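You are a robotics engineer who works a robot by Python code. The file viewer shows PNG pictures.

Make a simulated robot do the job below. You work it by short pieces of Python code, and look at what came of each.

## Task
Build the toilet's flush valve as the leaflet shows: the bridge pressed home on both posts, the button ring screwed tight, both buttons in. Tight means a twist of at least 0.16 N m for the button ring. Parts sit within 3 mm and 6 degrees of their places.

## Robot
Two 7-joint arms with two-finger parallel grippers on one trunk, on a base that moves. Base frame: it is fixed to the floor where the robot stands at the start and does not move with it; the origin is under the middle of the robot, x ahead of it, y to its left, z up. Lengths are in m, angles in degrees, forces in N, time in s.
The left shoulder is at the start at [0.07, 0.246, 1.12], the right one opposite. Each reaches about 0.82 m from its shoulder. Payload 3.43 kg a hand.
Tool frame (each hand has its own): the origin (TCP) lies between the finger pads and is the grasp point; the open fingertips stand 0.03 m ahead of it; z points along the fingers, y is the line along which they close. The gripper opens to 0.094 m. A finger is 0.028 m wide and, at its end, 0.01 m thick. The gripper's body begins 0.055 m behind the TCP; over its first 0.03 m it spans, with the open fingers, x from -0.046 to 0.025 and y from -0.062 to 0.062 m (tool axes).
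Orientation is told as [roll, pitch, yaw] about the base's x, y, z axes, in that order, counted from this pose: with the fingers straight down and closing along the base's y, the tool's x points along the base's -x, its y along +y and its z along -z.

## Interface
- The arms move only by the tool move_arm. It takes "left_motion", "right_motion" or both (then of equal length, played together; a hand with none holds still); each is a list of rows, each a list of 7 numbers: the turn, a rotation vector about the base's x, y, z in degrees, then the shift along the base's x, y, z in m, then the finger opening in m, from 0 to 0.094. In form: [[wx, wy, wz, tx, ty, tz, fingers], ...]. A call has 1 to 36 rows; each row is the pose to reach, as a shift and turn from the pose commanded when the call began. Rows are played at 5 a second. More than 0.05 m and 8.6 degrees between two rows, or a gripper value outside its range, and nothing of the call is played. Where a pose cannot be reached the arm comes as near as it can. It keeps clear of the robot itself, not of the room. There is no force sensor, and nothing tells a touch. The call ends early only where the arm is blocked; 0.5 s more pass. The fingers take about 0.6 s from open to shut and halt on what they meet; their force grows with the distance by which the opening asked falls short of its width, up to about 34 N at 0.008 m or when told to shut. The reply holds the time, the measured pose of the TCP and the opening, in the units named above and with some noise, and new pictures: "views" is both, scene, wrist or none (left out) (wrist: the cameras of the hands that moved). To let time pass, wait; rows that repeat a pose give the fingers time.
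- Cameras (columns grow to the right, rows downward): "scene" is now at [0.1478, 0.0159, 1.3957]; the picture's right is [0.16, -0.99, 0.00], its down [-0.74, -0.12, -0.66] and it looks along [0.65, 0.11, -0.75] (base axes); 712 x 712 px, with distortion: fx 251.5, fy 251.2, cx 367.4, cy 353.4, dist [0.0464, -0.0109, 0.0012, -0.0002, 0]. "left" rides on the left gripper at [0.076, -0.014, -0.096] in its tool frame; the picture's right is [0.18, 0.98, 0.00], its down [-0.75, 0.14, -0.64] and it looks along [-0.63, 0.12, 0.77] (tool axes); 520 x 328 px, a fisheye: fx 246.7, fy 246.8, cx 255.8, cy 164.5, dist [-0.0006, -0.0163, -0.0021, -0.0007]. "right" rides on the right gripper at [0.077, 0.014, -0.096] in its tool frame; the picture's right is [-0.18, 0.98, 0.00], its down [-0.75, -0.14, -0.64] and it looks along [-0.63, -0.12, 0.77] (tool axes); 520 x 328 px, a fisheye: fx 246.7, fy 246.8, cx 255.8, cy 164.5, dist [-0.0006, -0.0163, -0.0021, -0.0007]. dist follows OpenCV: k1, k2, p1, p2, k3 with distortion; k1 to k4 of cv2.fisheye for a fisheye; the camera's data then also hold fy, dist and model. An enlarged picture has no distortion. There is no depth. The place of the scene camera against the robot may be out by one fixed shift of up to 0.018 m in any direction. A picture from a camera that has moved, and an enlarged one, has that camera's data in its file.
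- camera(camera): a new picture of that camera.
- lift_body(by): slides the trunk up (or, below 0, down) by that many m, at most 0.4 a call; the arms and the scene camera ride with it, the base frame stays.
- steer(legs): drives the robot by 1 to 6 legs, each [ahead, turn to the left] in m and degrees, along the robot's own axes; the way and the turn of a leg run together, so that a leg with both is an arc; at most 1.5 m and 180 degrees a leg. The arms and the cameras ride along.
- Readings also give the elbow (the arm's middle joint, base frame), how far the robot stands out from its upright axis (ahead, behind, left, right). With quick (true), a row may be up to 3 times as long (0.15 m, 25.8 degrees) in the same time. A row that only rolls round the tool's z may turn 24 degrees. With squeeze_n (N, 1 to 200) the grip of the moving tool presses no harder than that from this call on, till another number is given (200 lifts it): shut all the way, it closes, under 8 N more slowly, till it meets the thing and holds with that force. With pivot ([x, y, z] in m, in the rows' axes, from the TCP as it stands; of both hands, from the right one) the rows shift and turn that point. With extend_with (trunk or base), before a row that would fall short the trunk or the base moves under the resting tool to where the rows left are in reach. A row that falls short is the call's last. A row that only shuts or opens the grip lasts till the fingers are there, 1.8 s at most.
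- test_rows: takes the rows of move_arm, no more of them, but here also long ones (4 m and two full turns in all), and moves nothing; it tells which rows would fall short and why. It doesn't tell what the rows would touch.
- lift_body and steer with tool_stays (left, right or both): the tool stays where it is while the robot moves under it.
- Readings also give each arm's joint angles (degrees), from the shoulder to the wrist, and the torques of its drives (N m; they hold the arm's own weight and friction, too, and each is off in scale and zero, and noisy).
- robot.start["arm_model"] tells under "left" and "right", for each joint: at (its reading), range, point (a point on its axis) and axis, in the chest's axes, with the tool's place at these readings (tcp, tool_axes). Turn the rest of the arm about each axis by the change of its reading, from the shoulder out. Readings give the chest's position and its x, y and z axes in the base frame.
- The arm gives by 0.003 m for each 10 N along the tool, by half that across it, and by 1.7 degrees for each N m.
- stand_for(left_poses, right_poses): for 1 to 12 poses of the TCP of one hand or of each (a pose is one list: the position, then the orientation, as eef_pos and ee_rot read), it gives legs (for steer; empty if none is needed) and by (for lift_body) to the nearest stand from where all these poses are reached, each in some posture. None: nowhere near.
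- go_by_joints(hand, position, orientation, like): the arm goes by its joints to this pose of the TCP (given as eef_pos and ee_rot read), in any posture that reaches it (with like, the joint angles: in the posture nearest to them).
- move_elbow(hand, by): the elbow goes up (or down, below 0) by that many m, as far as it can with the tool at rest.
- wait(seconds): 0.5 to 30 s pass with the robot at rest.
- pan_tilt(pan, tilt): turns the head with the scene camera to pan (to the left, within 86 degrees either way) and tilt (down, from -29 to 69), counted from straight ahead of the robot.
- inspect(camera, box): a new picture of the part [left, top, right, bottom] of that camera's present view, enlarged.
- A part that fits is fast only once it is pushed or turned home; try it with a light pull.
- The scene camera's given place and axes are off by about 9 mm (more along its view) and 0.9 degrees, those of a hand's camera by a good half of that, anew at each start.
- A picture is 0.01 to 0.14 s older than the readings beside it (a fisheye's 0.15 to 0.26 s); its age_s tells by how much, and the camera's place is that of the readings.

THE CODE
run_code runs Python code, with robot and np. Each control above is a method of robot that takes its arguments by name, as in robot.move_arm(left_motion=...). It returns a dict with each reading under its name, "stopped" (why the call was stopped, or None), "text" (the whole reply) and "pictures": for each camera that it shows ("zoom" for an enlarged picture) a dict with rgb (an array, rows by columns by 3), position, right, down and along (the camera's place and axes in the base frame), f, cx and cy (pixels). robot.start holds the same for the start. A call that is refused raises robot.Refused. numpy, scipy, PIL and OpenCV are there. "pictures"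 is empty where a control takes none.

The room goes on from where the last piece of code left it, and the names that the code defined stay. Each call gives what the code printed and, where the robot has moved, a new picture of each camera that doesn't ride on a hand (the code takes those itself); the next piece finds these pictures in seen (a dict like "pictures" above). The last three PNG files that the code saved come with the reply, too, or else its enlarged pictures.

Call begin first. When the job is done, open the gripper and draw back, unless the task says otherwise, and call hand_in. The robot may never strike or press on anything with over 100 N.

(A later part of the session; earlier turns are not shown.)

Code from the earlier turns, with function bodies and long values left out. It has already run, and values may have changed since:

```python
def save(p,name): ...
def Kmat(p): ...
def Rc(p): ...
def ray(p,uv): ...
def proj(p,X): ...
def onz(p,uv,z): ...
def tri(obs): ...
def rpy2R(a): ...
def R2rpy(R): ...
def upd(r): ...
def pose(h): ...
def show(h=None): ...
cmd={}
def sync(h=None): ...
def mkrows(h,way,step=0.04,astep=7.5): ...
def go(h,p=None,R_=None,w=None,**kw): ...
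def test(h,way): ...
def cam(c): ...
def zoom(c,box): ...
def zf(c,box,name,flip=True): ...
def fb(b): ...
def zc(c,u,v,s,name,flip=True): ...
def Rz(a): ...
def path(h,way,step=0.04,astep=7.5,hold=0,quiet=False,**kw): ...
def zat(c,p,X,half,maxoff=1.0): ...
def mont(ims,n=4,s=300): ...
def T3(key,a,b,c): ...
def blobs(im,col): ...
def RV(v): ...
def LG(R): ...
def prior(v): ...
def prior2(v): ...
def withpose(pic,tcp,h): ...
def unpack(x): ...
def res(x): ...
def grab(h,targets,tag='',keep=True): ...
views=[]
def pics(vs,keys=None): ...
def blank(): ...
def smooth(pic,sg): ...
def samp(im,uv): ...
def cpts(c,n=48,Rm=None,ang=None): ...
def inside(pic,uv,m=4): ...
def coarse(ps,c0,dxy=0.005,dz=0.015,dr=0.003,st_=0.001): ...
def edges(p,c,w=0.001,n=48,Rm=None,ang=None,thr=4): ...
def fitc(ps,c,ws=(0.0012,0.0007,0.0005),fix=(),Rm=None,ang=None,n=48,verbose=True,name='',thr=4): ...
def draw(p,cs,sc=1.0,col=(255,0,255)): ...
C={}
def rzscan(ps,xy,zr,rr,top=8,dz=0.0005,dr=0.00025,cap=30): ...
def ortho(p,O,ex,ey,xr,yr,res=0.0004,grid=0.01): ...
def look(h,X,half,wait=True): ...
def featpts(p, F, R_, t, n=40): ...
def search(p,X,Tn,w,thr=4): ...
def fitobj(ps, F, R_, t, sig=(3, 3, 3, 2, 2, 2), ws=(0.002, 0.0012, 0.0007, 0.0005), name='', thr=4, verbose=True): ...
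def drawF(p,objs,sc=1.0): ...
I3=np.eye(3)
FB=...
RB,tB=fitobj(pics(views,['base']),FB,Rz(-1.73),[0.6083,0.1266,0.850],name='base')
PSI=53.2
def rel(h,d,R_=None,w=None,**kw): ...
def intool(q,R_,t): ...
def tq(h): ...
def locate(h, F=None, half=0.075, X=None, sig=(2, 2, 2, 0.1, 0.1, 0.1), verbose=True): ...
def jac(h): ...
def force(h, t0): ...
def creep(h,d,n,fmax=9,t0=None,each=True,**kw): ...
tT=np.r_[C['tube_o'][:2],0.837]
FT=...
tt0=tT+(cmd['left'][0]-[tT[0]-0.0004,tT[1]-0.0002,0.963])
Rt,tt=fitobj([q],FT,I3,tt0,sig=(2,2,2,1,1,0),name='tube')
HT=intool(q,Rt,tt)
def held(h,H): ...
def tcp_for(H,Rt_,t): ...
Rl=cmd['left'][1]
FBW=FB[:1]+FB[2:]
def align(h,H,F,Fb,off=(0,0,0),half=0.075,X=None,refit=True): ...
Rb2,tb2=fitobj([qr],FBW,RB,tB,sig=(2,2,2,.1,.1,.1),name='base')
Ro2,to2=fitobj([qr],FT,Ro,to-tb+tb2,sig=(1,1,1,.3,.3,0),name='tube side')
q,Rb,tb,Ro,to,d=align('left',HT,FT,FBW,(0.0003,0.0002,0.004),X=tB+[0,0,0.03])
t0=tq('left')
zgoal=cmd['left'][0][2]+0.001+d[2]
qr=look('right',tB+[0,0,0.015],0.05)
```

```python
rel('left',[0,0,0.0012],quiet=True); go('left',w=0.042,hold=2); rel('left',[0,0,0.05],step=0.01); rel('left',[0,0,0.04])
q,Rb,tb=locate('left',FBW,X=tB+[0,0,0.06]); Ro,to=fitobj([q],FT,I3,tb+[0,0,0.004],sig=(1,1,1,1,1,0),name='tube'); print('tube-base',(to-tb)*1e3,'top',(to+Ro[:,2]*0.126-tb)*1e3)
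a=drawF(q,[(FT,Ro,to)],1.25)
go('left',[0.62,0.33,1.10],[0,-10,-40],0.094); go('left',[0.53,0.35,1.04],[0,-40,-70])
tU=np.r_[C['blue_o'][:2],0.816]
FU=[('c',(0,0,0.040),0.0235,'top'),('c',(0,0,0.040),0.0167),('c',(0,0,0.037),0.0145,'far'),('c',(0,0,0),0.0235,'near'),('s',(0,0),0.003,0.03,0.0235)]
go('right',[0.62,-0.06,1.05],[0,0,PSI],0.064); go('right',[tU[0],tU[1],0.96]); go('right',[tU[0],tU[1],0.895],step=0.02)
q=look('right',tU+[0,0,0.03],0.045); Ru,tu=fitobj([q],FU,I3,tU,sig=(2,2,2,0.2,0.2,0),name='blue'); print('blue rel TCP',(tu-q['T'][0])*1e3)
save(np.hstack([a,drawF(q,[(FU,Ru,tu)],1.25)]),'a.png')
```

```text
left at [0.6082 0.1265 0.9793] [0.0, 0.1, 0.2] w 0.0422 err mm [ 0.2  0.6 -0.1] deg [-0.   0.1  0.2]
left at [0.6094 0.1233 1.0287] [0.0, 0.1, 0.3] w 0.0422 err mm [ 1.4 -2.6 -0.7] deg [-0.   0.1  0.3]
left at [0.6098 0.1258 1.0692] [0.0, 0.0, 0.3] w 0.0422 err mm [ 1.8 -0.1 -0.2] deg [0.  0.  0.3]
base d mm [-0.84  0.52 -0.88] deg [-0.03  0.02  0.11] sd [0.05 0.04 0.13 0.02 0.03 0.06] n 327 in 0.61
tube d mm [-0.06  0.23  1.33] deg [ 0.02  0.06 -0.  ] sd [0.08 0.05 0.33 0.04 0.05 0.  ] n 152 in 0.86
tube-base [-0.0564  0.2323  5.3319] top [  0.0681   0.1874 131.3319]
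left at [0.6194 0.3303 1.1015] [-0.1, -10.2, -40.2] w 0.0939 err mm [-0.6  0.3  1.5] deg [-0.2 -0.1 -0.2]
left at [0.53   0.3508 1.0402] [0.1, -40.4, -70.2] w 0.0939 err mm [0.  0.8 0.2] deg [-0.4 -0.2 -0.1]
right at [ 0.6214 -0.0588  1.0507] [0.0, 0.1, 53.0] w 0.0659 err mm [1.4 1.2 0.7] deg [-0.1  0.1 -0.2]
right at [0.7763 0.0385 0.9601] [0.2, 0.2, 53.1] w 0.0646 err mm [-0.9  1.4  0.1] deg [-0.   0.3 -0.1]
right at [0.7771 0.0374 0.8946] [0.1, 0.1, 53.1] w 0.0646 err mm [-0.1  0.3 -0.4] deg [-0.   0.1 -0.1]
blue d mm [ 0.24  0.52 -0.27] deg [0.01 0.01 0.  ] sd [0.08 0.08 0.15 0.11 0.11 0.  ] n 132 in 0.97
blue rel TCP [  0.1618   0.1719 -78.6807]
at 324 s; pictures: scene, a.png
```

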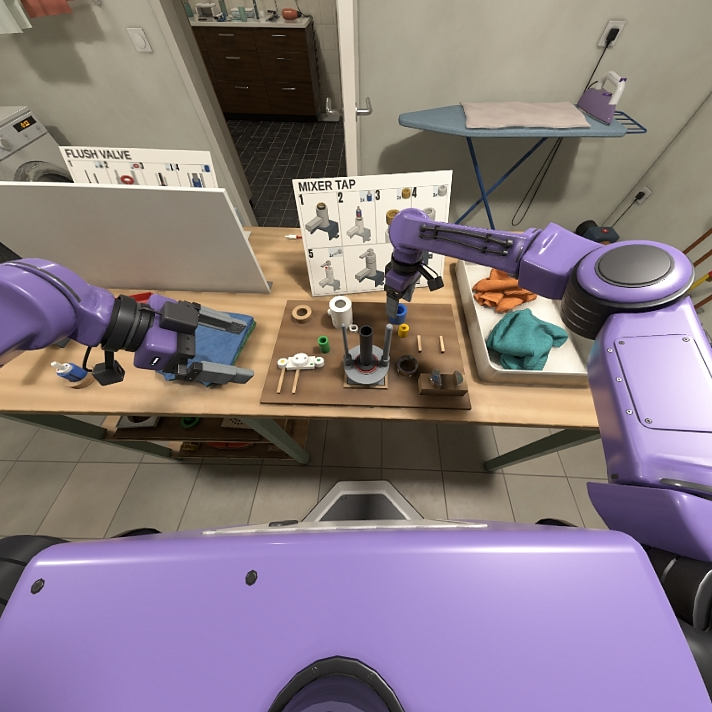

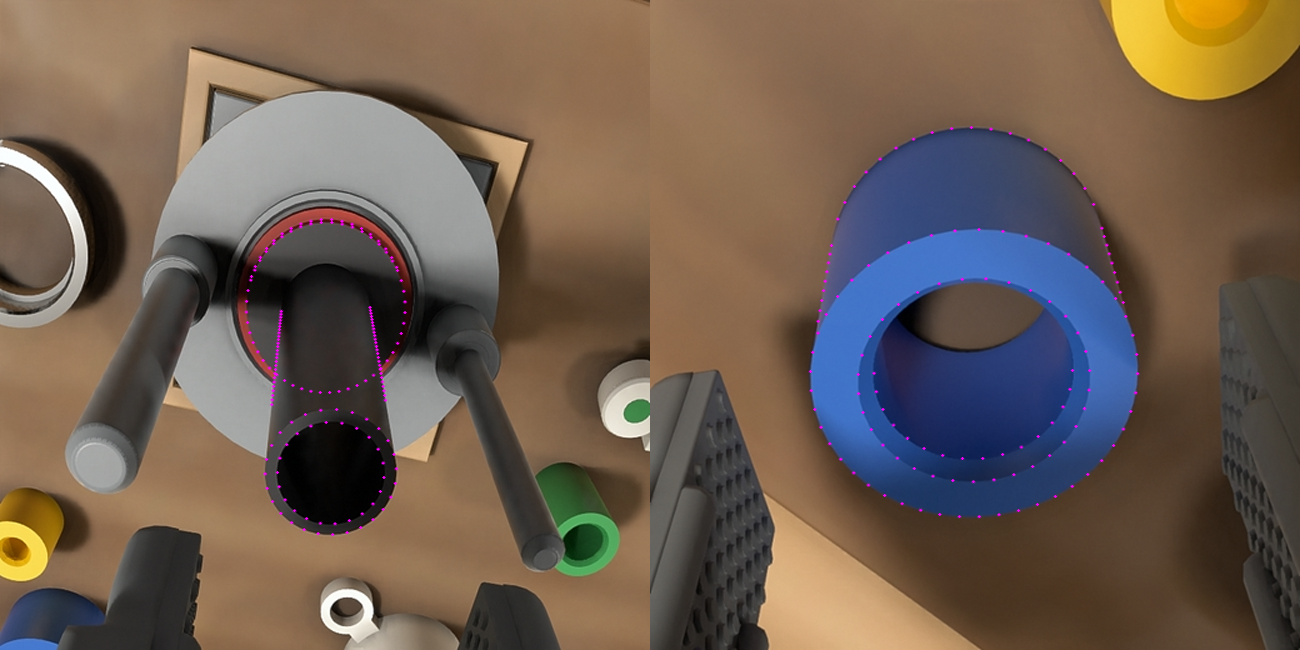

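```python
rel('right',[0.0002,0.0002,-0.0147],step=0.005,w=0.058)
go('right',w=0.0,squeeze_n=20,hold=3); p0=cmd['right'][0].copy()
rel('right',[0,0,0.02],step=0.007); rel('right',[0,0,0.05],step=0.02)
tu0=tU+cmd['right'][0]-p0
q=look('right',tu0+[0,0,0.03],0.045); Ru,tu=fitobj([q],FU,I3,tu0,sig=(2,2,2,2,2,0),name='blue'); HU=intool(q,Ru,tu); print(HU[1]*1e3,HU[0][:,2])
Rr=cmd['right'][1]
path('right',[([0.72,0.06,1.10],None,None),(tcp_for(HU,Rr,[tB[0],tB[1],1.025]),None,None)],step=0.03)
go('right',tcp_for(HU,Rr,[tB[0],tB[1],0.992]),step=0.01)
tTT=tB+[0,0,0.004]
FBT=FB[:1]+FB[2:]+[('c',(0,0,0.130),0.0139,'near'),('s',(0,0),0.06,0.125,0.0139),('c',(0,0,0.0082),0.025,'near')]
q,Rb,tb,Ro,to,d=align('right',HU,FU,FBT,(0,0,0.130),X=tB+[0,0,0.10],half=0.085)
ql=look('left',tB+[0,0,0.09],0.11); Rb2,tb2=fitobj([ql],FBW,RB,tB,sig=(2,2,2,.1,.1,.1),name='base'); Rt2,tt2=fitobj([ql],FT,I3,tb2+[0,0,0.004],sig=(.3,.3,1,.3,.3,0),name='tube side')
Ro2,to2=fitobj([ql],FU,Ro,to-tb+tb2,sig=(.5,.5,1,.5,.5,0),name='blue side'); print((tt2+Rt2[:,2]*0.126-to2)*1e3)
save(np.hstack([drawF(q,[(FBT,Rb,tb),(FU,Ro,to)],1.25),drawF(ql,[(FT,Rt2,tt2),(FU,Ro2,to2)],1.25)[::-1,::-1]]),'a.png')
```

```text
right at [0.7778 0.0384 0.88  ] [0.1, 0.1, 53.1] w 0.0585 err mm [ 0.4  1.1 -0.3] deg [-0.   0.1 -0.1]
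right at [0.7779 0.0386 0.88  ] [0.0, 0.2, 53.2] w 0.0461 err mm [ 0.5  1.3 -0.3] deg [-0.2  0.1 -0. ]
right at [0.777  0.0368 0.8996] [0.1, 0.2, 53.2] w 0.0461 err mm [-0.4 -0.5 -0.7] deg [-0.1  0.2 -0. ]
right at [0.7777 0.0377 0.9506] [0.2, 0.1, 53.1] w 0.0461 err mm [0.3 0.4 0.3] deg [ 0.   0.2 -0.1]
blue d mm [-0.15  0.66 -0.28] deg [ 0.08  0.2  -0.  ] sd [0.09 0.09 0.15 0.13 0.13 0.  ] n 124 in 0.94
[ 0.3241  0.4496 64.7295] [ 0.0007 -0.0023 -1.    ]
right at [0.608  0.1278 1.0881] [-0.1, 0.1, 53.0] w 0.0461 err mm [-0.8  1.2 -1.6] deg [-0.1 -0.  -0.2]
right at [0.6087 0.1274 1.0556] [0.1, 0.1, 53.2] w 0.0461 err mm [-0.1  0.8 -1.1] deg [-0.   0.1 -0. ]
base d mm [-0.43 -0.19  0.02] deg [ 0.   -0.07  0.12] sd [0.05 0.04 0.15 0.03 0.03 0.06] n 314 in 0.58
held d mm [ 0.01 -0.05  0.07] deg [-0.09 -0.03  0.  ] sd [0.1  0.09 0.15 0.13 0.14 0.3 ] n 125 in 0.88
target - part mm [ -0.27  -0.92 -11.57] part tilt [0.   0.29 1.86]
base d mm [-0.18 -0.18 -0.05] deg [-0.01  0.04  0.07] sd [0.08 0.19 0.12 0.05 0.03 0.05] n 258 in 0.66
tube side d mm [-0.17  0.11  0.77] deg [0.16 0.09 0.  ] sd [0.1  0.21 0.14 0.17 0.1  0.  ] n 145 in 0.59
blue side d mm [-0.03 -0.08  0.61] deg [ 0.04 -0.18  0.  ] sd [0.19 0.4  0.09 0.22 0.22 0.  ] n 82 in 0.55
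[ -0.2222  -1.086  -11.4202]
at 335 s; pictures: scene, a.png
```

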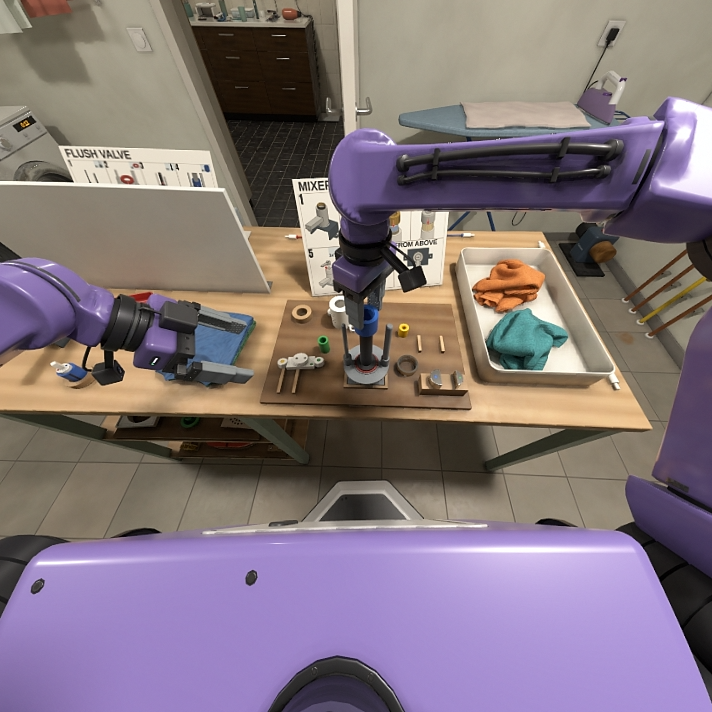

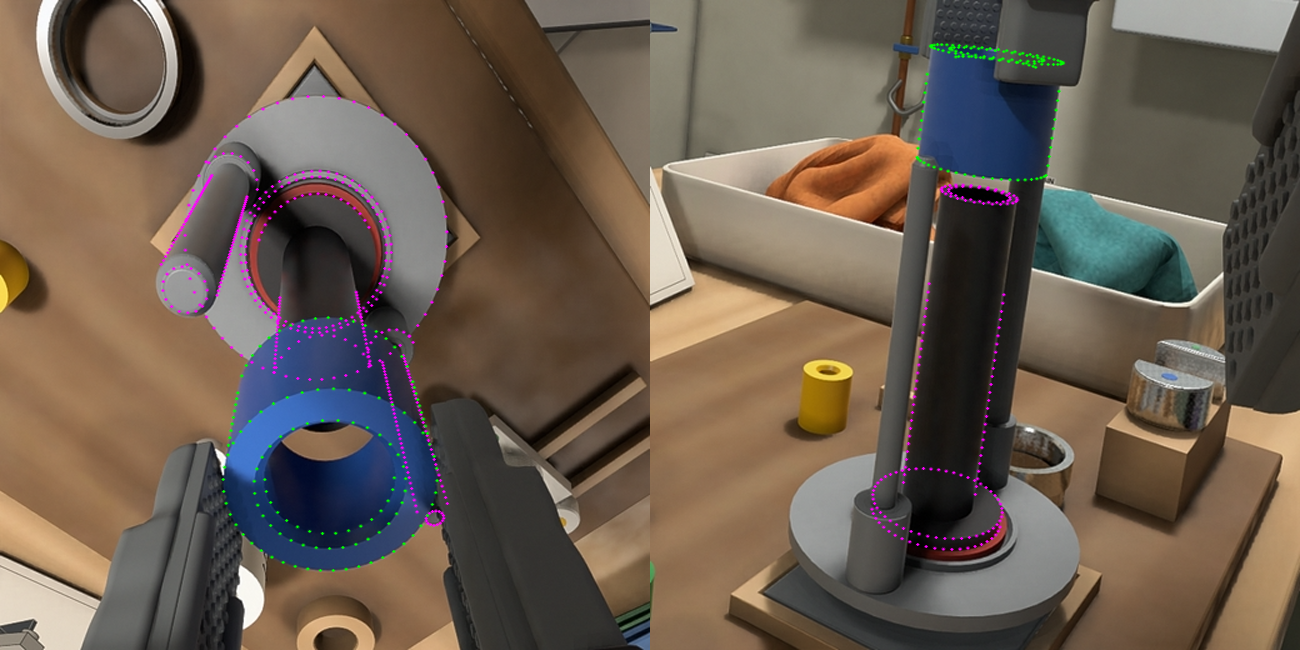

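```python
rel('right',[-0.0002,-0.0008,-0.008],step=0.004)
q,Rb,tb,Ro,to,d=align('right',HU,FU,FBT,(0,0.0001,0.1308),X=tB+[0,0,0.10],half=0.085)
rel('right',[d[0],d[1],-0.001],quiet=True); t0=tq('right')
ok=creep('right',[0,0,-0.0015],6,fmax=4.5,t0=t0) and creep('right',[0,0,-0.005],8,fmax=6,t0=t0)
ql=look('left',tB+[0,0,0.11],0.09); save(drawF(ql,[],1.2)[::-1,::-1].copy(),'a.png')
```

```text
right at [0.609  0.1269 1.0466] [0.1, 0.1, 53.2] w 0.0461 err mm [ 0.4  1.1 -2.1] deg [-0.   0.1 -0. ]
base d mm [-0.34  0.15 -0.61] deg [-0.04  0.03 -0.01] sd [0.05 0.05 0.17 0.03 0.04 0.06] n 311 in 0.53
held d mm [-0.03 -0.03  0.07] deg [-0.01  0.    0.  ] sd [0.1  0.09 0.15 0.13 0.14 0.3 ] n 126 in 0.83
target - part mm [-0.52  0.22 -2.57] part tilt [0.08 0.18 2.  ]
 z 1.0462 err [0.6 0.6 0.7] F [ 0.3  0.3 -0.7]
 z 1.0447 err [ 0.  -0.8  1.3] F [ 0.4  0.3 -0.5]
 z 1.0432 err [ 0.8 -0.4  0.1] F [ 0.2  0.3 -0.7]
 z 1.0417 err [0.8 1.7 0.4] F [ 0.4  0.6 -1.3]
 z 1.0402 err [ 1.3 -0.6 -0.3] F [ 0.3  0.5 -0.8]
 z 1.0387 err [-0.6  0.1  0.6] F [-0.1  0.1 -0.1]
 z 1.0337 err [0.8 0.5 1.5] F [ 0.3  0.6 -1.3]
 z 1.0287 err [0.1 0.3 1. ] F [ 0.2  0.5 -1.2]
 z 1.0237 err [-0.2  1.1 -0. ] F [ 0.   0.2 -0.2]
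 z 1.0187 err [1.5 1.4 0.6] F [ 0.   0.5 -1. ]
 z 1.0137 err [ 1.6  1.4 -0.5] F [ 0.3  0.5 -0.9]
 z 1.0087 err [ 0.2 -0.4 -0.3] F [-0.   0.4 -0.3]
 z 1.0037 err [1.6 1.1 0.8] F [-0.2  0.4 -0.9]
 z 0.9987 err [0.1 1.7 0.7] F [-0.1  0.4 -0.9]
at 347 s; pictures: scene, a.png
```

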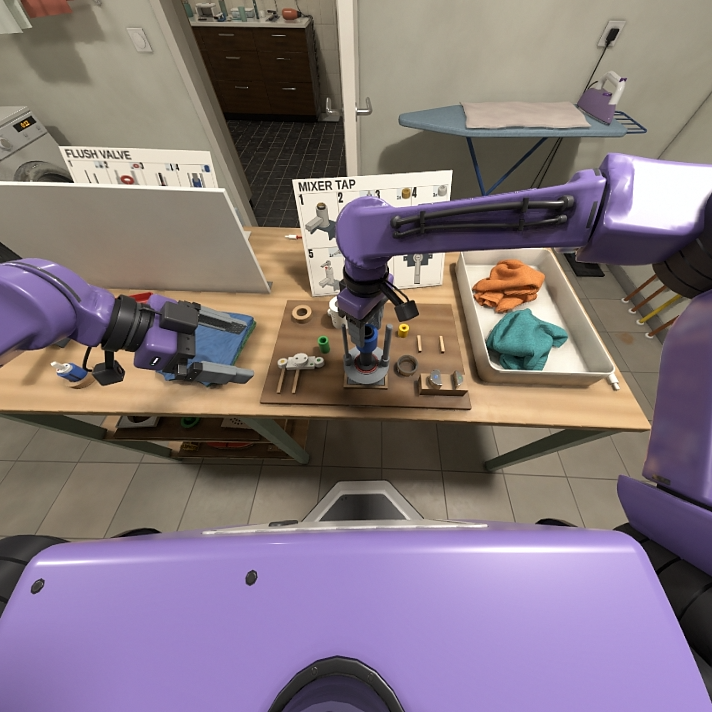

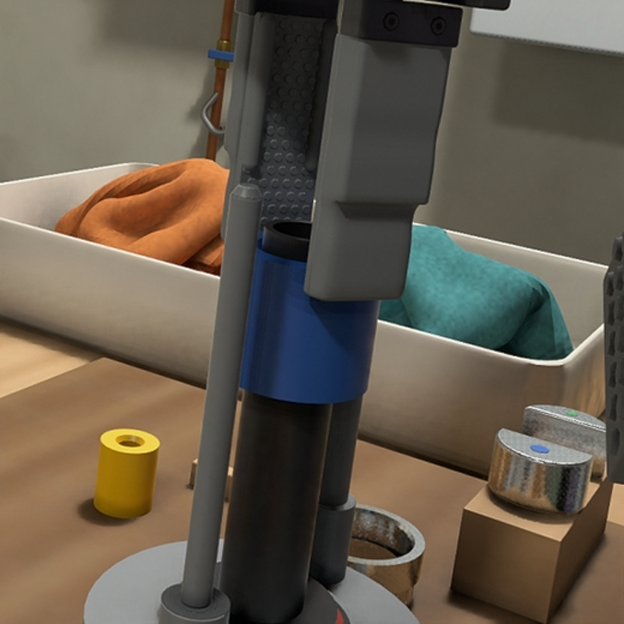

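```python
ok=creep('right',[0,0,-0.0063],10,fmax=5,t0=t0,each=False) and creep('right',[0,0,-0.0015],5,fmax=4,t0=t0)
ql=look('left',tB+[0,0,0.08],0.10); a=drawF(ql,[],1.2)[::-1,::-1].copy()
if ok:
    go('right',w=0.054,hold=2); rel('right',[0,0,0.05],step=0.01); rel('right',[0,0,0.09],step=0.03)
    ql=look('left',tB+[0,0,0.05],0.08); Rb2,tb2=fitobj([ql],FBW,RB,tB,sig=(2,2,2,.1,.1,.1),name='base'); Ro2,to2=fitobj([ql],FU,I3,tb2+[0,0,0.0088],sig=(.5,.5,1,.5,.5,0),name='blue side'); print((to2-tb2)*1e3)
    a=np.hstack([a,drawF(ql,[(FU,Ro2,to2)],1.2)[::-1,::-1]])
save(a,'a.png')
```

```text
z 0.9357 err [-0.5 -0.1 -0.6] F [-0.8 -0.1 -0.1]
 z 0.9342 err [-0.2 -0.1 -0.3] F [-0.6  0.5 -0.3]
 z 0.9327 err [ 0.7 -0.4  0.1] F [-0.4  0.4 -0.7]
 z 0.9312 err [0.1 0.8 0.8] F [-0.5  0.5 -0.5]
 z 0.9297 err [0.5 0.9 0.9] F [-0.4  0.7 -0.6]
 z 0.9282 err [0.2 0.7 0.8] F [-0.6  0.4 -0.6]
right at [0.6084 0.1269 0.9288] [0.2, 0.0, 53.2] w 0.0539 err mm [0.3 0.9 0.6] deg [ 0.1  0.2 -0. ]
right at [0.6075 0.1275 0.9782] [0.1, 0.0, 53.2] w 0.0539 err mm [-0.6  1.5 -0. ] deg [0.1 0.1 0. ]
right at [0.6067 0.1258 1.0706] [0.2, 0.0, 53.2] w 0.0539 err mm [-1.4 -0.2  2.4] deg [ 0.1  0.2 -0. ]
base d mm [ 0.04 -0.17 -0.08] deg [-0.04  0.04  0.07] sd [0.13 0.3  0.19 0.06 0.04 0.05] n 214 in 0.82
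blue side d mm [-0.17 -0.22  0.33] deg [ 0.04 -0.14  0.  ] sd [0.16 0.4  0.23 0.19 0.17 0.  ] n 77 in 0.81
[-0.1742 -0.2242  9.1285]
at 361 s; pictures: scene, a.png
```

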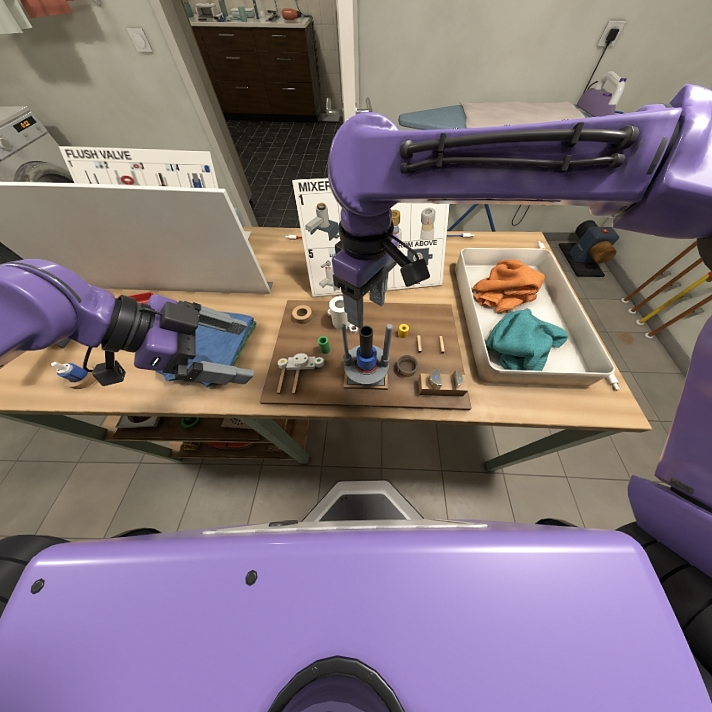

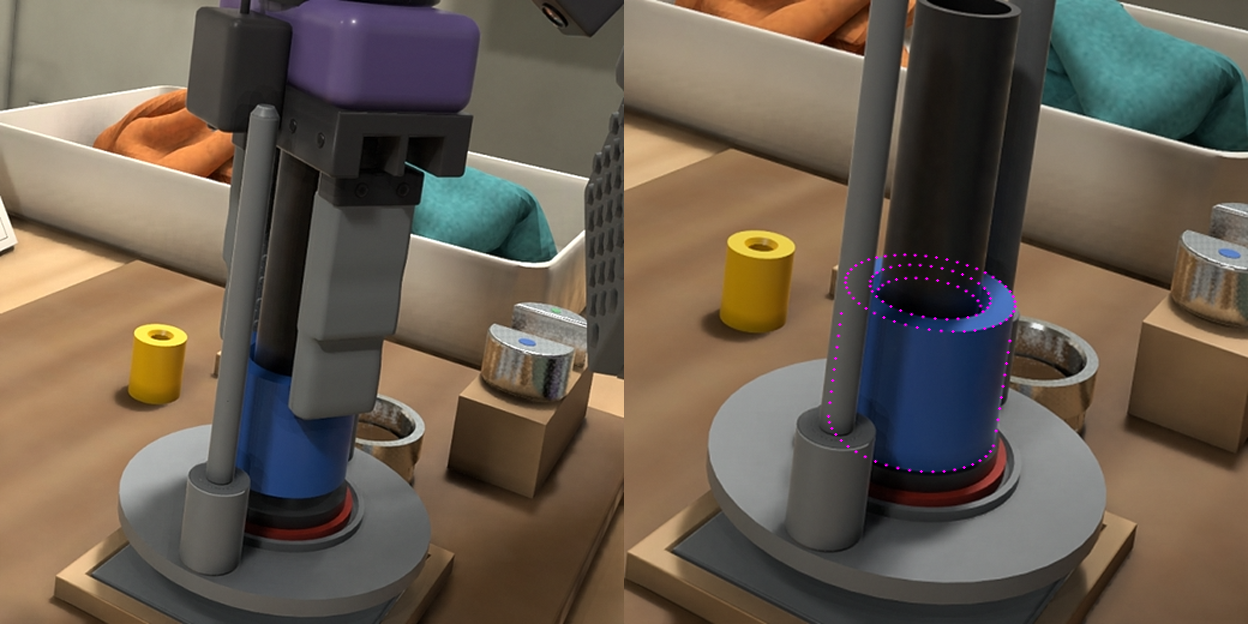

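```python
fa=pics(views,['float'])
for n_,c0 in(('earB',[0.7357,0.1617,0.8263,0.0075]),('earS',[0.7955,0.2292,0.8263,0.005])):
    C[n_]=fitc(fa,c0,name=n_); rzscan(fa,C[n_][:2],(0.812,0.835),(0.003,0.016),4)
dv=C['earS'][:2]-C['earB'][:2]; aF=-np.degrees(np.arctan2(dv[0],dv[1])); print(aF,np.linalg.norm(dv),(C['earS']+C['earB'])/2)
FF=[('c',(0,0,0.0742),0.029,'top'),('c',(0,0,0.0742),0.0152),('s',(0,0),0.015,0.045,0.029),
    ('c',(0,0.045,0.0102),0.0115,'top'),('c',(0,0.045,0.0102),0.005),('c',(0,-0.045,0.0102),0.0115,'top'),('c',(0,-0.045,0.0102),0.0075)]
RF,tF=fitobj(fa,FF,Rz(aF),np.r_[C['float_o'][:2],0.816],name='float'); aF=np.degrees(LG(RF))[2]; print(aF,tF)
go('right',[0.58,-0.08,1.06],[0,-20,60],0.094)
go('left',[0.62,0.30,1.08],[0,0,-90],0.076)
test('left',[([tF[0],tF[1],1.0],[0,0,aF-90],None),([tF[0],tF[1],0.895],None,None)])
go('left',[tF[0],tF[1],1.02],[0,0,aF-90]); go('left',[tF[0],tF[1],0.935],step=0.02); show('left')
q=look('left',tF+[0,0,0.04],0.07); Rf,tf=fitobj([q],FF,RF,tF,sig=(2,2,2,0.2,0.2,0.3),name='float'); print('float rel TCP',(tf-q['T'][0])*1e3)
save(drawF(q,[(FF,Rf,tf)],1.4),'a.png')
```

```text
earB [735.4 162.2 826.2   7.5] views 24 med 0.06 in 0.95
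  (z,r,score): [((826.0), (8.0), 11.5), ((826.5), (11.25), 9.8), ((823.0), (6.25), 4.6), ((817.0), (11.75), 4.3)]
earS [795.9 228.7 826.1   5. ] views 6 med 0.08 in 0.93
  (z,r,score): [((826.0), (11.5), 2.8), ((826.5), (5.25), 2.7), ((816.5), (11.75), 1.5), ((823.5), (3.5), 1.3)]
-42.33073601230814 0.08988463901325186 [0.7657 0.1955 0.8261 0.0063]
float d mm [ 0.08  0.03 -0.07] deg [0.01 0.   0.07] sd [0.02 0.02 0.02 0.02 0.02 0.02] n 3801 in 0.68
-42.25691177314402 [0.7657 0.1955 0.8159]
right at [ 0.5783 -0.0791  1.06  ] [-0.2, -20.2, 59.9] w 0.0937 err mm [-1.7  0.9  0. ] deg [ 0.1 -0.3 -0.2]
left at [0.6193 0.3028 1.0794] [-0.2, 0.0, -90.1] w 0.0757 err mm [-0.7  2.8 -0.6] deg [ 0.   0.2 -0.1]
6 every row is in reach
left at [0.7654 0.195  1.0196] [-0.1, -0.4, -132.2] w 0.0757 err mm [-0.3 -0.5 -0.4] deg [-0.2  0.3  0.1]
left at [0.766  0.1951 0.9343] [-0.1, 0.0, -132.3] w 0.0757 err mm [ 0.3 -0.4 -0.7] deg [ 0.1  0.1 -0. ]
left [0.766, 0.1951, 0.9343] [-0.1, 0.0, -132.3] 0.0757 J [100.3, 10.4, 69.9, 61.1, -43.2, -95.2, -57.4]
float d mm [ 0.12  0.21 -0.75] deg [ 0.1  -0.11 -0.01] sd [0.08 0.09 0.13 0.09 0.08 0.12] n 151 in 0.81
float rel TCP [   0.4551    0.4959 -119.6905]
at 369 s; pictures: scene, a.png
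```

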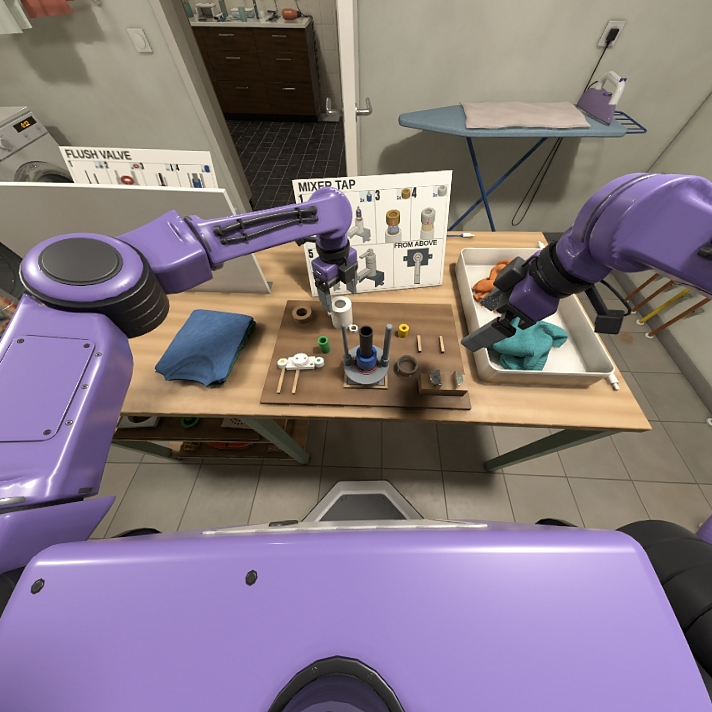

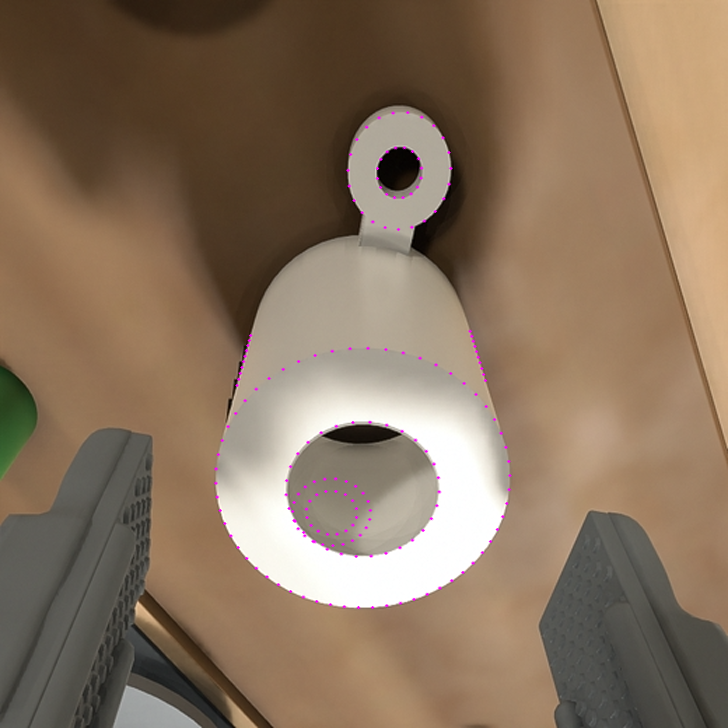

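```python
rel('left',[0.0004,0.0004,-0.037],step=0.01,w=0.070)
go('left',w=0.0,squeeze_n=25,hold=3); p0=cmd['left'][0].copy()
rel('left',[0,0,0.02],step=0.007); rel('left',[0,0,0.04],step=0.02)
FF1=FF[:5]
t_=tF+cmd['left'][0]-p0
q=look('left',t_+[0,0,0.04],0.06); Rf,tf=fitobj([q],FF1,RF,t_,sig=(2,2,2,1,1,1),name='float'); HF=intool(q,Rf,tf); print(HF[1]*1e3,HF[0])
Rl=RB@HF[0].T; print(R2rpy(Rl))
path('left',[([0.72,0.19,1.11],None,None),(tcp_for(HF,Rl,[tB[0],tB[1],1.03]),Rl,None)],step=0.025)
go('left',tcp_for(HF,Rl,[tB[0],tB[1],1.010]),step=0.01); show('left')
go('right',[0.53,-0.05,1.07],[0,-30,62])
FBP=[FB[0],FB[2],FB[3]]+FB[4:]+[('c',(0,0,0.009),0.0235,'near')]
q,Rb,tb,Ro,to,d=align('left',HF,FF1,FBP,(0,0,0.150),X=tB+[0,0.03,0.12],half=0.07)
qr=look('right',tB+[0,0,0.14],0.10); Rb2,tb2=fitobj([qr],FBP,RB,tB,sig=(1.5,1.5,1.5,.1,.1,.1),name='base')
Ro2,to2=fitobj([qr],FF+[('c',(0,0,0),0.029,'near')],Ro,to-tb+tb2,sig=(.5,.5,1,.5,.5,.5),name='float side'); print((tb2+[0,0,0.15]-to2)*1e3,np.degrees(LG(Ro2@Rb2.T)))
save(np.hstack([drawF(q,[(FBP,Rb,tb),(FF1,Ro,to)],1.25),drawF(qr,[(FBP,Rb2,tb2),(FF,Ro2,to2)],1.25)[::-1,::-1]]),'a.png')
```

```text
left at [0.7663 0.1953 0.8969] [-0.1, -0.1, -132.3] w 0.0705 err mm [ 0.2 -0.6 -1.1] deg [-0.   0.1 -0. ]
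left at [0.7668 0.1968 0.8975] [-0.1, -0.1, -132.3] w 0.0574 err mm [ 0.7  0.9 -0.5] deg [-0.   0.1 -0. ]
left at [0.7675 0.1969 0.9177] [-0.1, -0.1, -132.3] w 0.0574 err mm [ 1.4  1.  -0.3] deg [-0.   0.1 -0. ]
left at [0.767  0.1959 0.9572] [-0.1, 0.0, -132.3] w 0.0574 err mm [ 0.9  0.  -0.8] deg [ 0.1  0.1 -0. ]
float d mm [ 1.32  0.3  -1.37] deg [ 0.12 -0.08 -0.09] sd [0.1  0.11 0.11 0.1  0.09 0.15] n 136 in 0.84
[ 0.295   0.211  82.5277] [[-0.0002  1.     -0.0047]
 [ 1.      0.0002 -0.0012]
 [-0.0012 -0.0047 -1.    ]]
[ -0.069   -0.2412 -91.8146]
left at [0.6065 0.1276 1.1112] [0.1, -0.3, -91.9] w 0.0574 err mm [-1.7  0.9 -1.3] deg [-0.1 -0.2 -0.1]
left at [0.6083 0.1277 1.0921] [0.0, -0.4, -91.9] w 0.0574 err mm [ 0.1  1.  -0.4] deg [-0.2 -0.1 -0.1]
left [0.6083, 0.1277, 1.0921] [0.0, -0.4, -91.9] 0.0574 J [133.1, 11.9, 66.0, 91.6, -18.9, -94.4, 1.8]
right at [ 0.5308 -0.0474  1.0684] [-0.2, -30.0, 62.0] w 0.0937 err mm [ 0.8  2.6 -1.6] deg [-0.1 -0.2 -0.1]
base d mm [ 0.16 -0.07  0.56] deg [-0.   -0.02  0.04] sd [0.04 0.07 0.3  0.03 0.04 0.07] n 177 in 0.67
held d mm [ 0.04 -0.    0.03] deg [ 0.01 -0.04  0.03] sd [0.1  0.08 0.3  0.1  0.1  0.13] n 84 in 0.87
target - part mm [ 0.09 -0.19 -9.21] part tilt [-0.15 -0.1  -0.07]
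base d mm [ 0.2   0.66 -1.07] deg [ 0.02  0.01 -0.01] sd [0.28 0.49 0.33 0.06 0.04 0.07] n 186 in 0.55
float side d mm [0.13 0.17 0.99] deg [ 0.15 -0.06 -0.13] sd [0.24 0.38 0.21 0.17 0.26 0.16] n 85 in 0.71
[ -0.0451  -0.3627 -10.1947] [-0.0253 -0.1911 -0.1585]
at 381 s; pictures: scene, a.png
```

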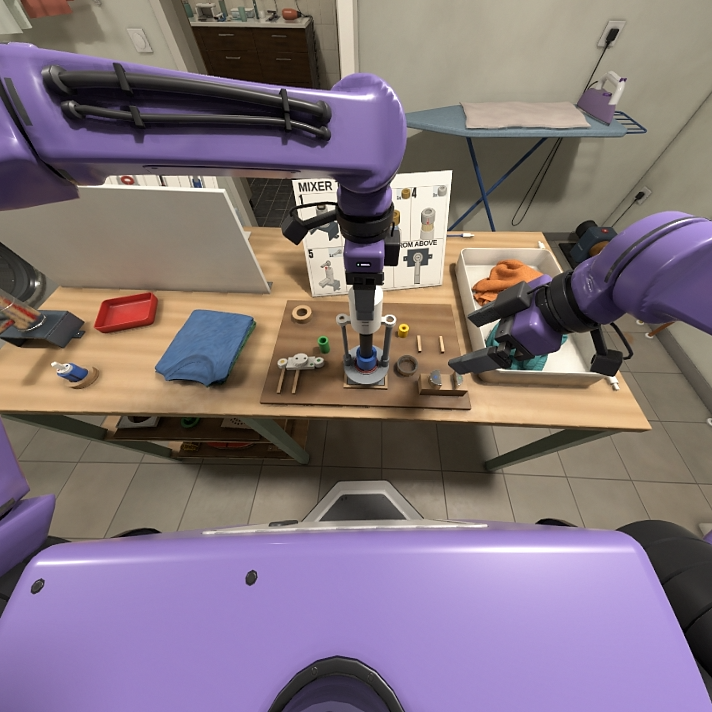

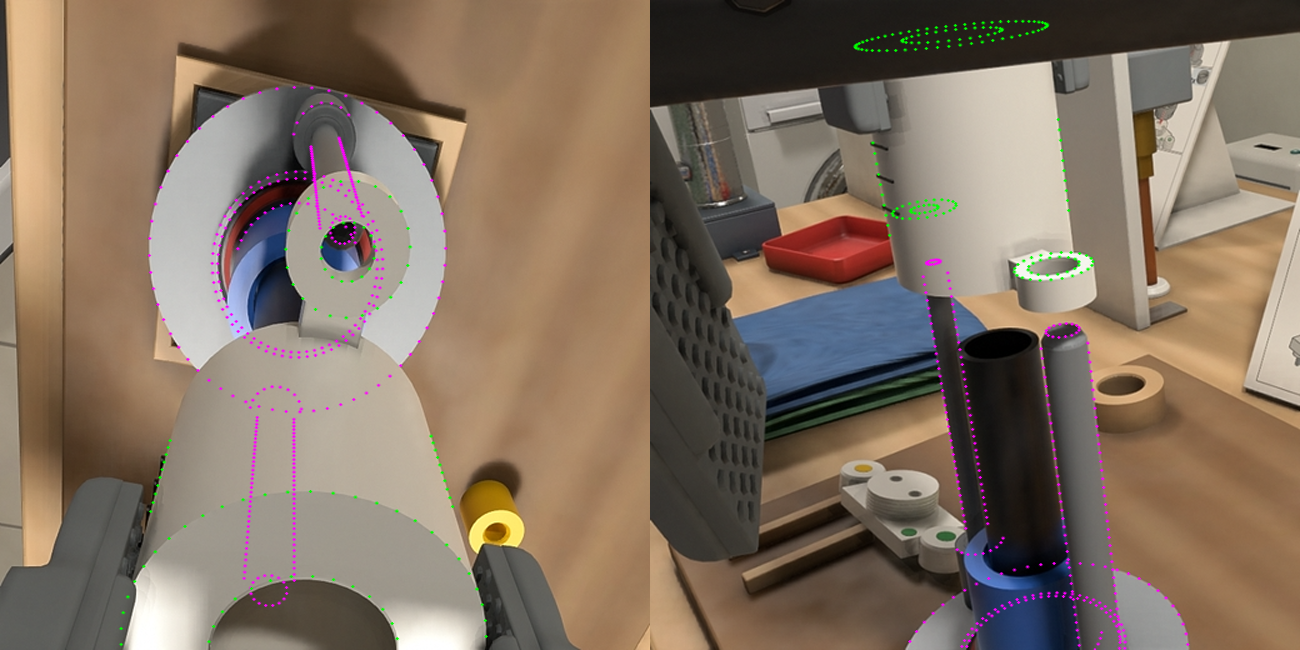

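```python
rel('left',[0,-0.0002,-0.006],quiet=True,step=0.003); t0=tq('left')
ok=creep('left',[0,0,-0.002],7,fmax=4.5,t0=t0) and creep('left',[0,0,-0.006],12,fmax=5,t0=t0,each=False) and creep('left',[0,0,-0.002],22,fmax=5.5,t0=t0,each=False)
qr=look('right',tB+[0,0,0.08],0.09); save(drawF(qr,[],1.3)[::-1,::-1].copy(),'a.png')
```

```text
z 1.0845 err [ 1.3  0.7 -1.4] F [-0.2  0.4  0.3]
 z 1.0825 err [-0.5  0.8 -0.1] F [-0.1  0.3  0.7]
 z 1.0805 err [ 0.1  0.5 -1.3] F [-0.1  0.   0. ]
 z 1.0785 err [0.1 1.1 0.4] F [-0.   0.1  0.1]
 z 1.0765 err [ 0.6  1.9 -0.3] F [-0.1 -0.  -0. ]
 z 1.0745 err [-0.8  0.8 -0.3] F [-0.1  1.1  0.5]
 z 1.0725 err [-0.4  1.2 -0.5] F [-0.4  1.7  1. ]
 z 1.0005 err [-1.1 -0.9 -0.2] F [-1.1  0.   0.4]
 z 0.9565 err [-0.2 -0.4  4.6] F [-1.2  0.9 -8.5]
 contact
at 408 s; pictures: scene, a.png
```

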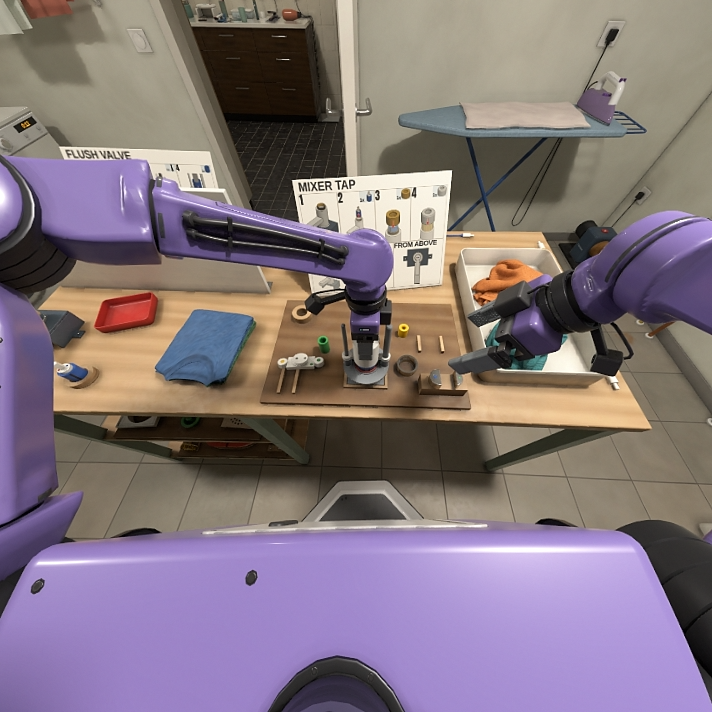

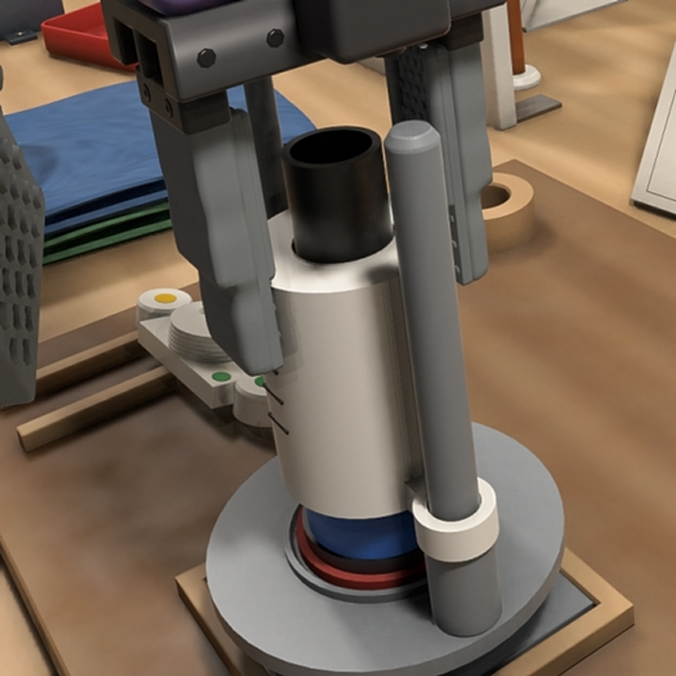

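```python
rel('left',[0,0,0.004],quiet=True); go('left',w=0.068,hold=2); rel('left',[0,0,0.04],step=0.01); rel('left',[0,0,0.07],step=0.03)
tG=np.r_[C['green_o'][:2],0.816]
def FS(hh,rc,rb): return [('c',(0,0,hh),0.013,'top'),('c',(0,0,hh),rc),('c',(0,0,0),0.013,'near'),('s',(0,0),0.003,hh-0.017,0.013)]
FG=FS(0.0452,0.009,0.0075); FY=FS(0.030,0.0066,0.005)
go('left',[tG[0],tG[1]+0.01,1.06],[0,0,-91.8],0.044); go('left',[tG[0],tG[1],0.90],step=0.025)
q=look('left',tG+[0,0,0.03],0.04); Rg,tg_=fitobj([q],FG,I3,tG,sig=(2,2,2,0.2,0.2,0),name='green'); dg=tg_-q['T'][0]; print('green rel TCP',dg*1e3)
save(drawF(q,[(FG,Rg,tg_)],1.2),'a.png')
```

```text
left at [0.608  0.127  0.9598] [0.0, -0.4, -91.8] w 0.0682 err mm [-0.2  0.5 -0.7] deg [-0.2 -0.1  0. ]
left at [0.6078 0.1265 1.0004] [0.0, -0.4, -91.8] w 0.0682 err mm [-0.4  0.  -0.1] deg [-0.2 -0.1  0. ]
left at [0.6085 0.1274 1.0699] [0.0, -0.4, -91.8] w 0.0682 err mm [ 0.3  0.9 -0.6] deg [-0.2 -0.1  0. ]
left at [0.6708 0.2476 1.0605] [-0.1, -0.1, -91.9] w 0.0441 err mm [1.8 0.6 0.5] deg [-0.1  0.1 -0.1]
left at [0.6694 0.2386 0.8992] [-0.1, 0.0, -91.9] w 0.0441 err mm [ 0.4  1.6 -0.8] deg [ 0.   0.1 -0.1]
green d mm [-0.41 -0.78 -0.06] deg [0.03 0.02 0.  ] sd [0.08 0.19 0.34 0.14 0.12 0.  ] n 70 in 0.97
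green rel TCP [ -0.8413  -1.7896 -83.7298]
at 416 s; pictures: scene, a.png
```

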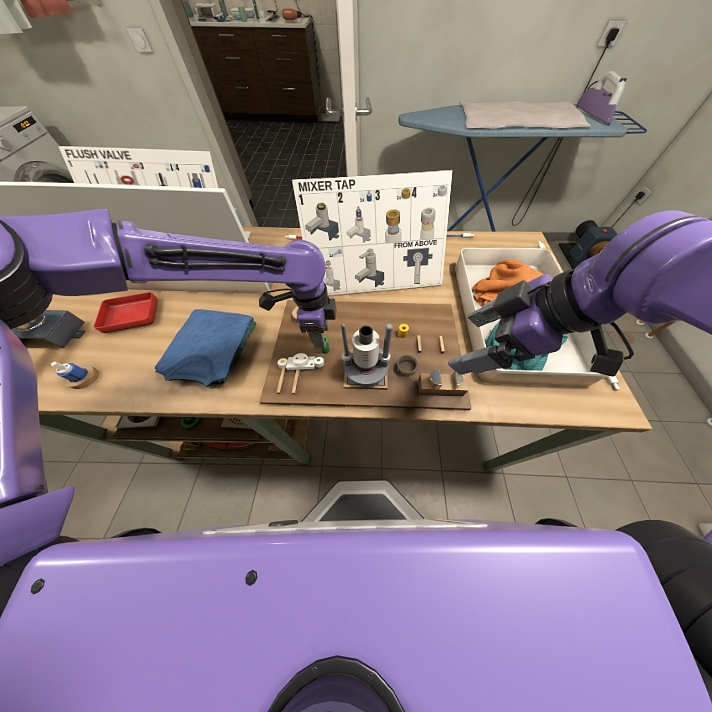

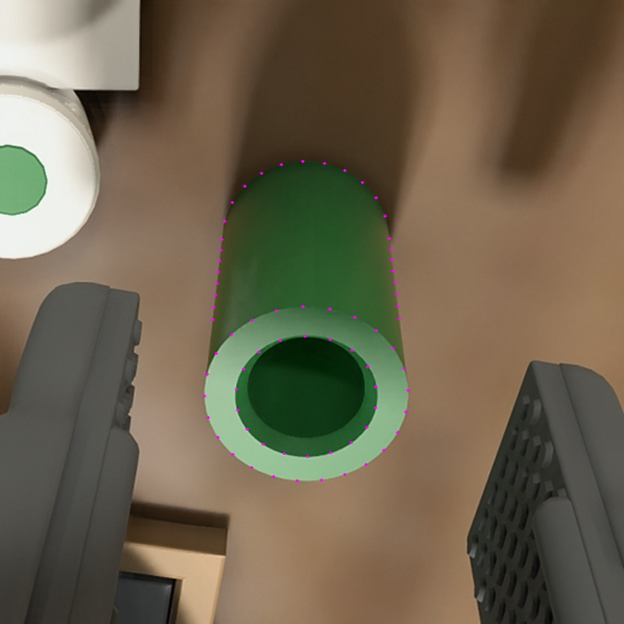

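```python
rel('left',[dg[0]+0.0002,dg[1]+0.0003,-0.020],step=0.007,w=0.038)
go('left',w=0.0,squeeze_n=20,hold=3); p0=cmd['left'][0].copy()
rel('left',[0,0,0.02],step=0.007); rel('left',[0,0,0.04],step=0.02)
t_=tG+cmd['left'][0]-p0+[0.0008,0.0012,0]
q=look('left',t_+[0,0,0.03],0.04); Rg,tg_=fitobj([q],FG,I3,t_,sig=(2,2,2,1,1,0),name='green'); HG=intool(q,Rg,tg_); print(HG[1]*1e3,HG[0][:,2])
PK=tB+RB@[0,-0.045,0]; PN=tB+RB@[0,0.045,0]; print(PK,PN)
Rl=cmd['left'][1]
go('right',[0.50,-0.06,1.07],[0,-32,50])
go('left',[0.669,0.236,1.095],step=0.03); go('left',tcp_for(HG,Rl,[PK[0],PK[1],1.03]),step=0.03); go('left',tcp_for(HG,Rl,[PK[0],PK[1],1.008]),step=0.01)
FBF=[FB[0]]+FB[6:]+[('c',(0,0,0.1025),0.029,'top'),('c',(0,0,0.1308),0.0139,'top'),('c',(0,0,0.1308),0.0113)]
q,Rb,tb,Ro,to,d=align('left',HG,FG,FBF,PK-tB+[0,0,0.150],X=PK+[0,0.03,0.14],half=0.07)
FPK=[('s',(0,-0.045),0.05,0.145,0.007),('c',(0,-0.045,0.15),0.005),('c',(0,0,0.1308),0.0139,'top'),('c',(0,0,0.1025),0.029,'top')]
qr=look('right',PK+[0,0,0.15],0.06); Rb2,tb2=fitobj([qr],FPK,RB,tB,sig=(1,1,1,.1,.1,.1),name='base')
Ro2,to2=fitobj([qr],FG,Ro,to-tb+tb2,sig=(.5,.5,1,.5,.5,0),name='green side'); print((tb2+PK-tB+[0,0,0.15]-to2)*1e3,np.degrees(LG(Ro2@Rb2.T)))
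save(np.hstack([drawF(q,[(FBF,Rb,tb),(FG,Ro,to)],1.25),drawF(qr,[(FPK,Rb2,tb2),(FG,Ro2,to2)],1.25)[::-1,::-1]]),'a.png')
```

```text
left at [0.6692 0.2368 0.879 ] [-0.1, 0.0, -91.9] w 0.0383 err mm [ 0.8  1.3 -1. ] deg [ 0.   0.1 -0.1]
left at [0.6694 0.2368 0.8788] [-0.1, 0.0, -91.9] w 0.0232 err mm [ 1.   1.3 -1.2] deg [ 0.   0.1 -0.1]
left at [0.6688 0.2369 0.9005] [-0.1, 0.0, -91.9] w 0.0232 err mm [0.4 1.4 0.5] deg [ 0.   0.1 -0.1]
left at [0.6688 0.2366 0.9402] [-0.1, 0.0, -91.9] w 0.0232 err mm [0.4 1.1 0.2] deg [ 0.   0.1 -0.1]
green d mm [-0.47 -0.76  0.45] deg [-0.26  0.17  0.  ] sd [0.2  0.57 0.71 0.59 0.35 0.  ] n 26 in 0.58
[ 1.2925  1.5533 63.5422] [ 0.0044  0.0005 -1.    ]
[0.6068 0.0816 0.85  ] [0.6097 0.1716 0.85  ]
right at [ 0.5214 -0.0514  1.07  ] [0.2, -30.4, 58.4] w 0.0937 err mm [21.4  8.6  0. ] deg [-1.2  1.1  8.5]
Traceback (most recent call last):
  File "code61", line 9, in <module>
    go('right',[0.50,-0.06,1.07],[0,-32,50])
    ~~^^^^^^^^^^^^^^^^^^^^^^^^^^^^^^^^^^^^^^
  File "code10", line 30, in go
    return path(h,[(p,R_,w)],**kw)
  File "code25", line 13, in path
    sync(h); raise RuntimeError('move fell short or stopped')
             ^^^^^^^^^^^^^^^^^^^^^^^^^^^^^^^^^^^^^^^^^^^^^^^^
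RuntimeError: move fell short or stopped
at 423 s; pictures: scene, 938_zoom.png
```

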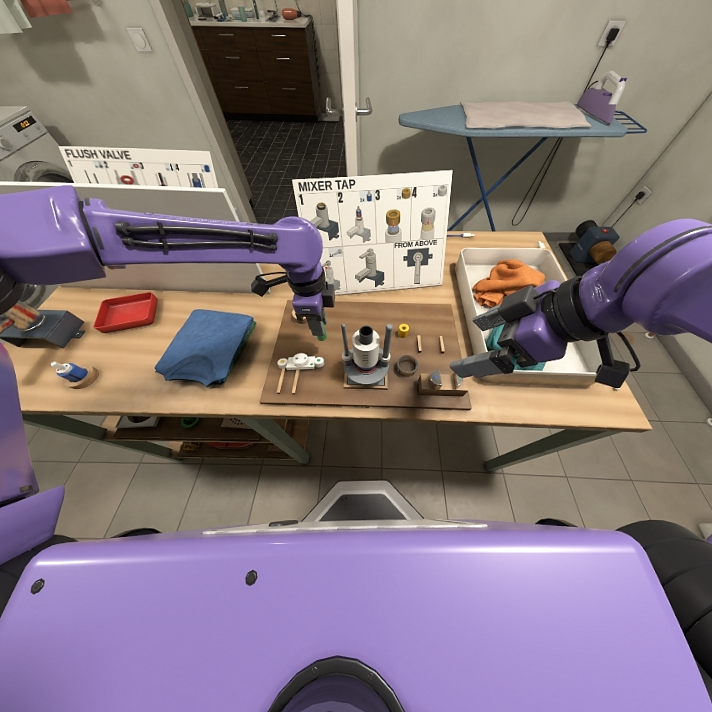

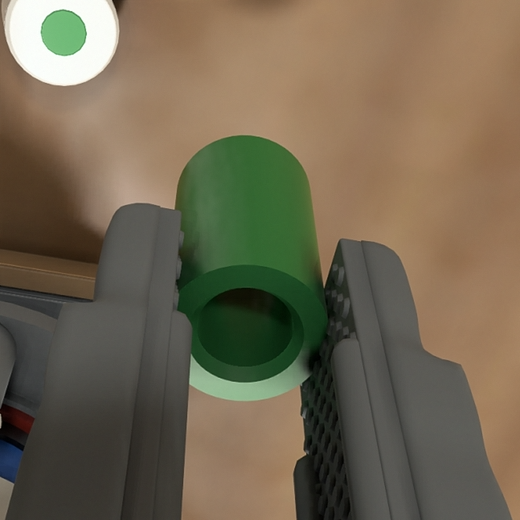

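```python
T_=q['T']; Rg,tg_=fitobj([q],FG,I3,T_[0]+T_[1]@[0,0.0003,0.0637],sig=(2,2,2,2,2,0),ws=(0.003,0.002,0.001,0.0006),name='green',thr=3); HG=intool(q,Rg,tg_); print(HG[1]*1e3,HG[0][:,2]); show()
save(drawF(q,[(FG,Rg,tg_)],1.4),'a.png')
```

```text
green d mm [-0.03  0.08 -0.26] deg [ 0.15  0.07 -0.  ] sd [0.1  0.21 0.39 0.21 0.18 0.  ] n 58 in 0.86
[ 0.0758  0.2689 63.9617] [-0.0029 -0.0009 -1.    ]
left [0.6692, 0.2367, 0.9399] [-0.1, 0.0, -91.9] 0.0232 J [117.4, 25.0, 55.9, 96.2, -42.9, -80.1, -11.2]
right [0.5214, -0.0514, 1.07] [0.2, -30.4, 58.4] 0.0937 J [128.6, 88.1, 74.2, 143.6, -45.8, -85.3, 24.7]
at 423 s; pictures: a.png
```

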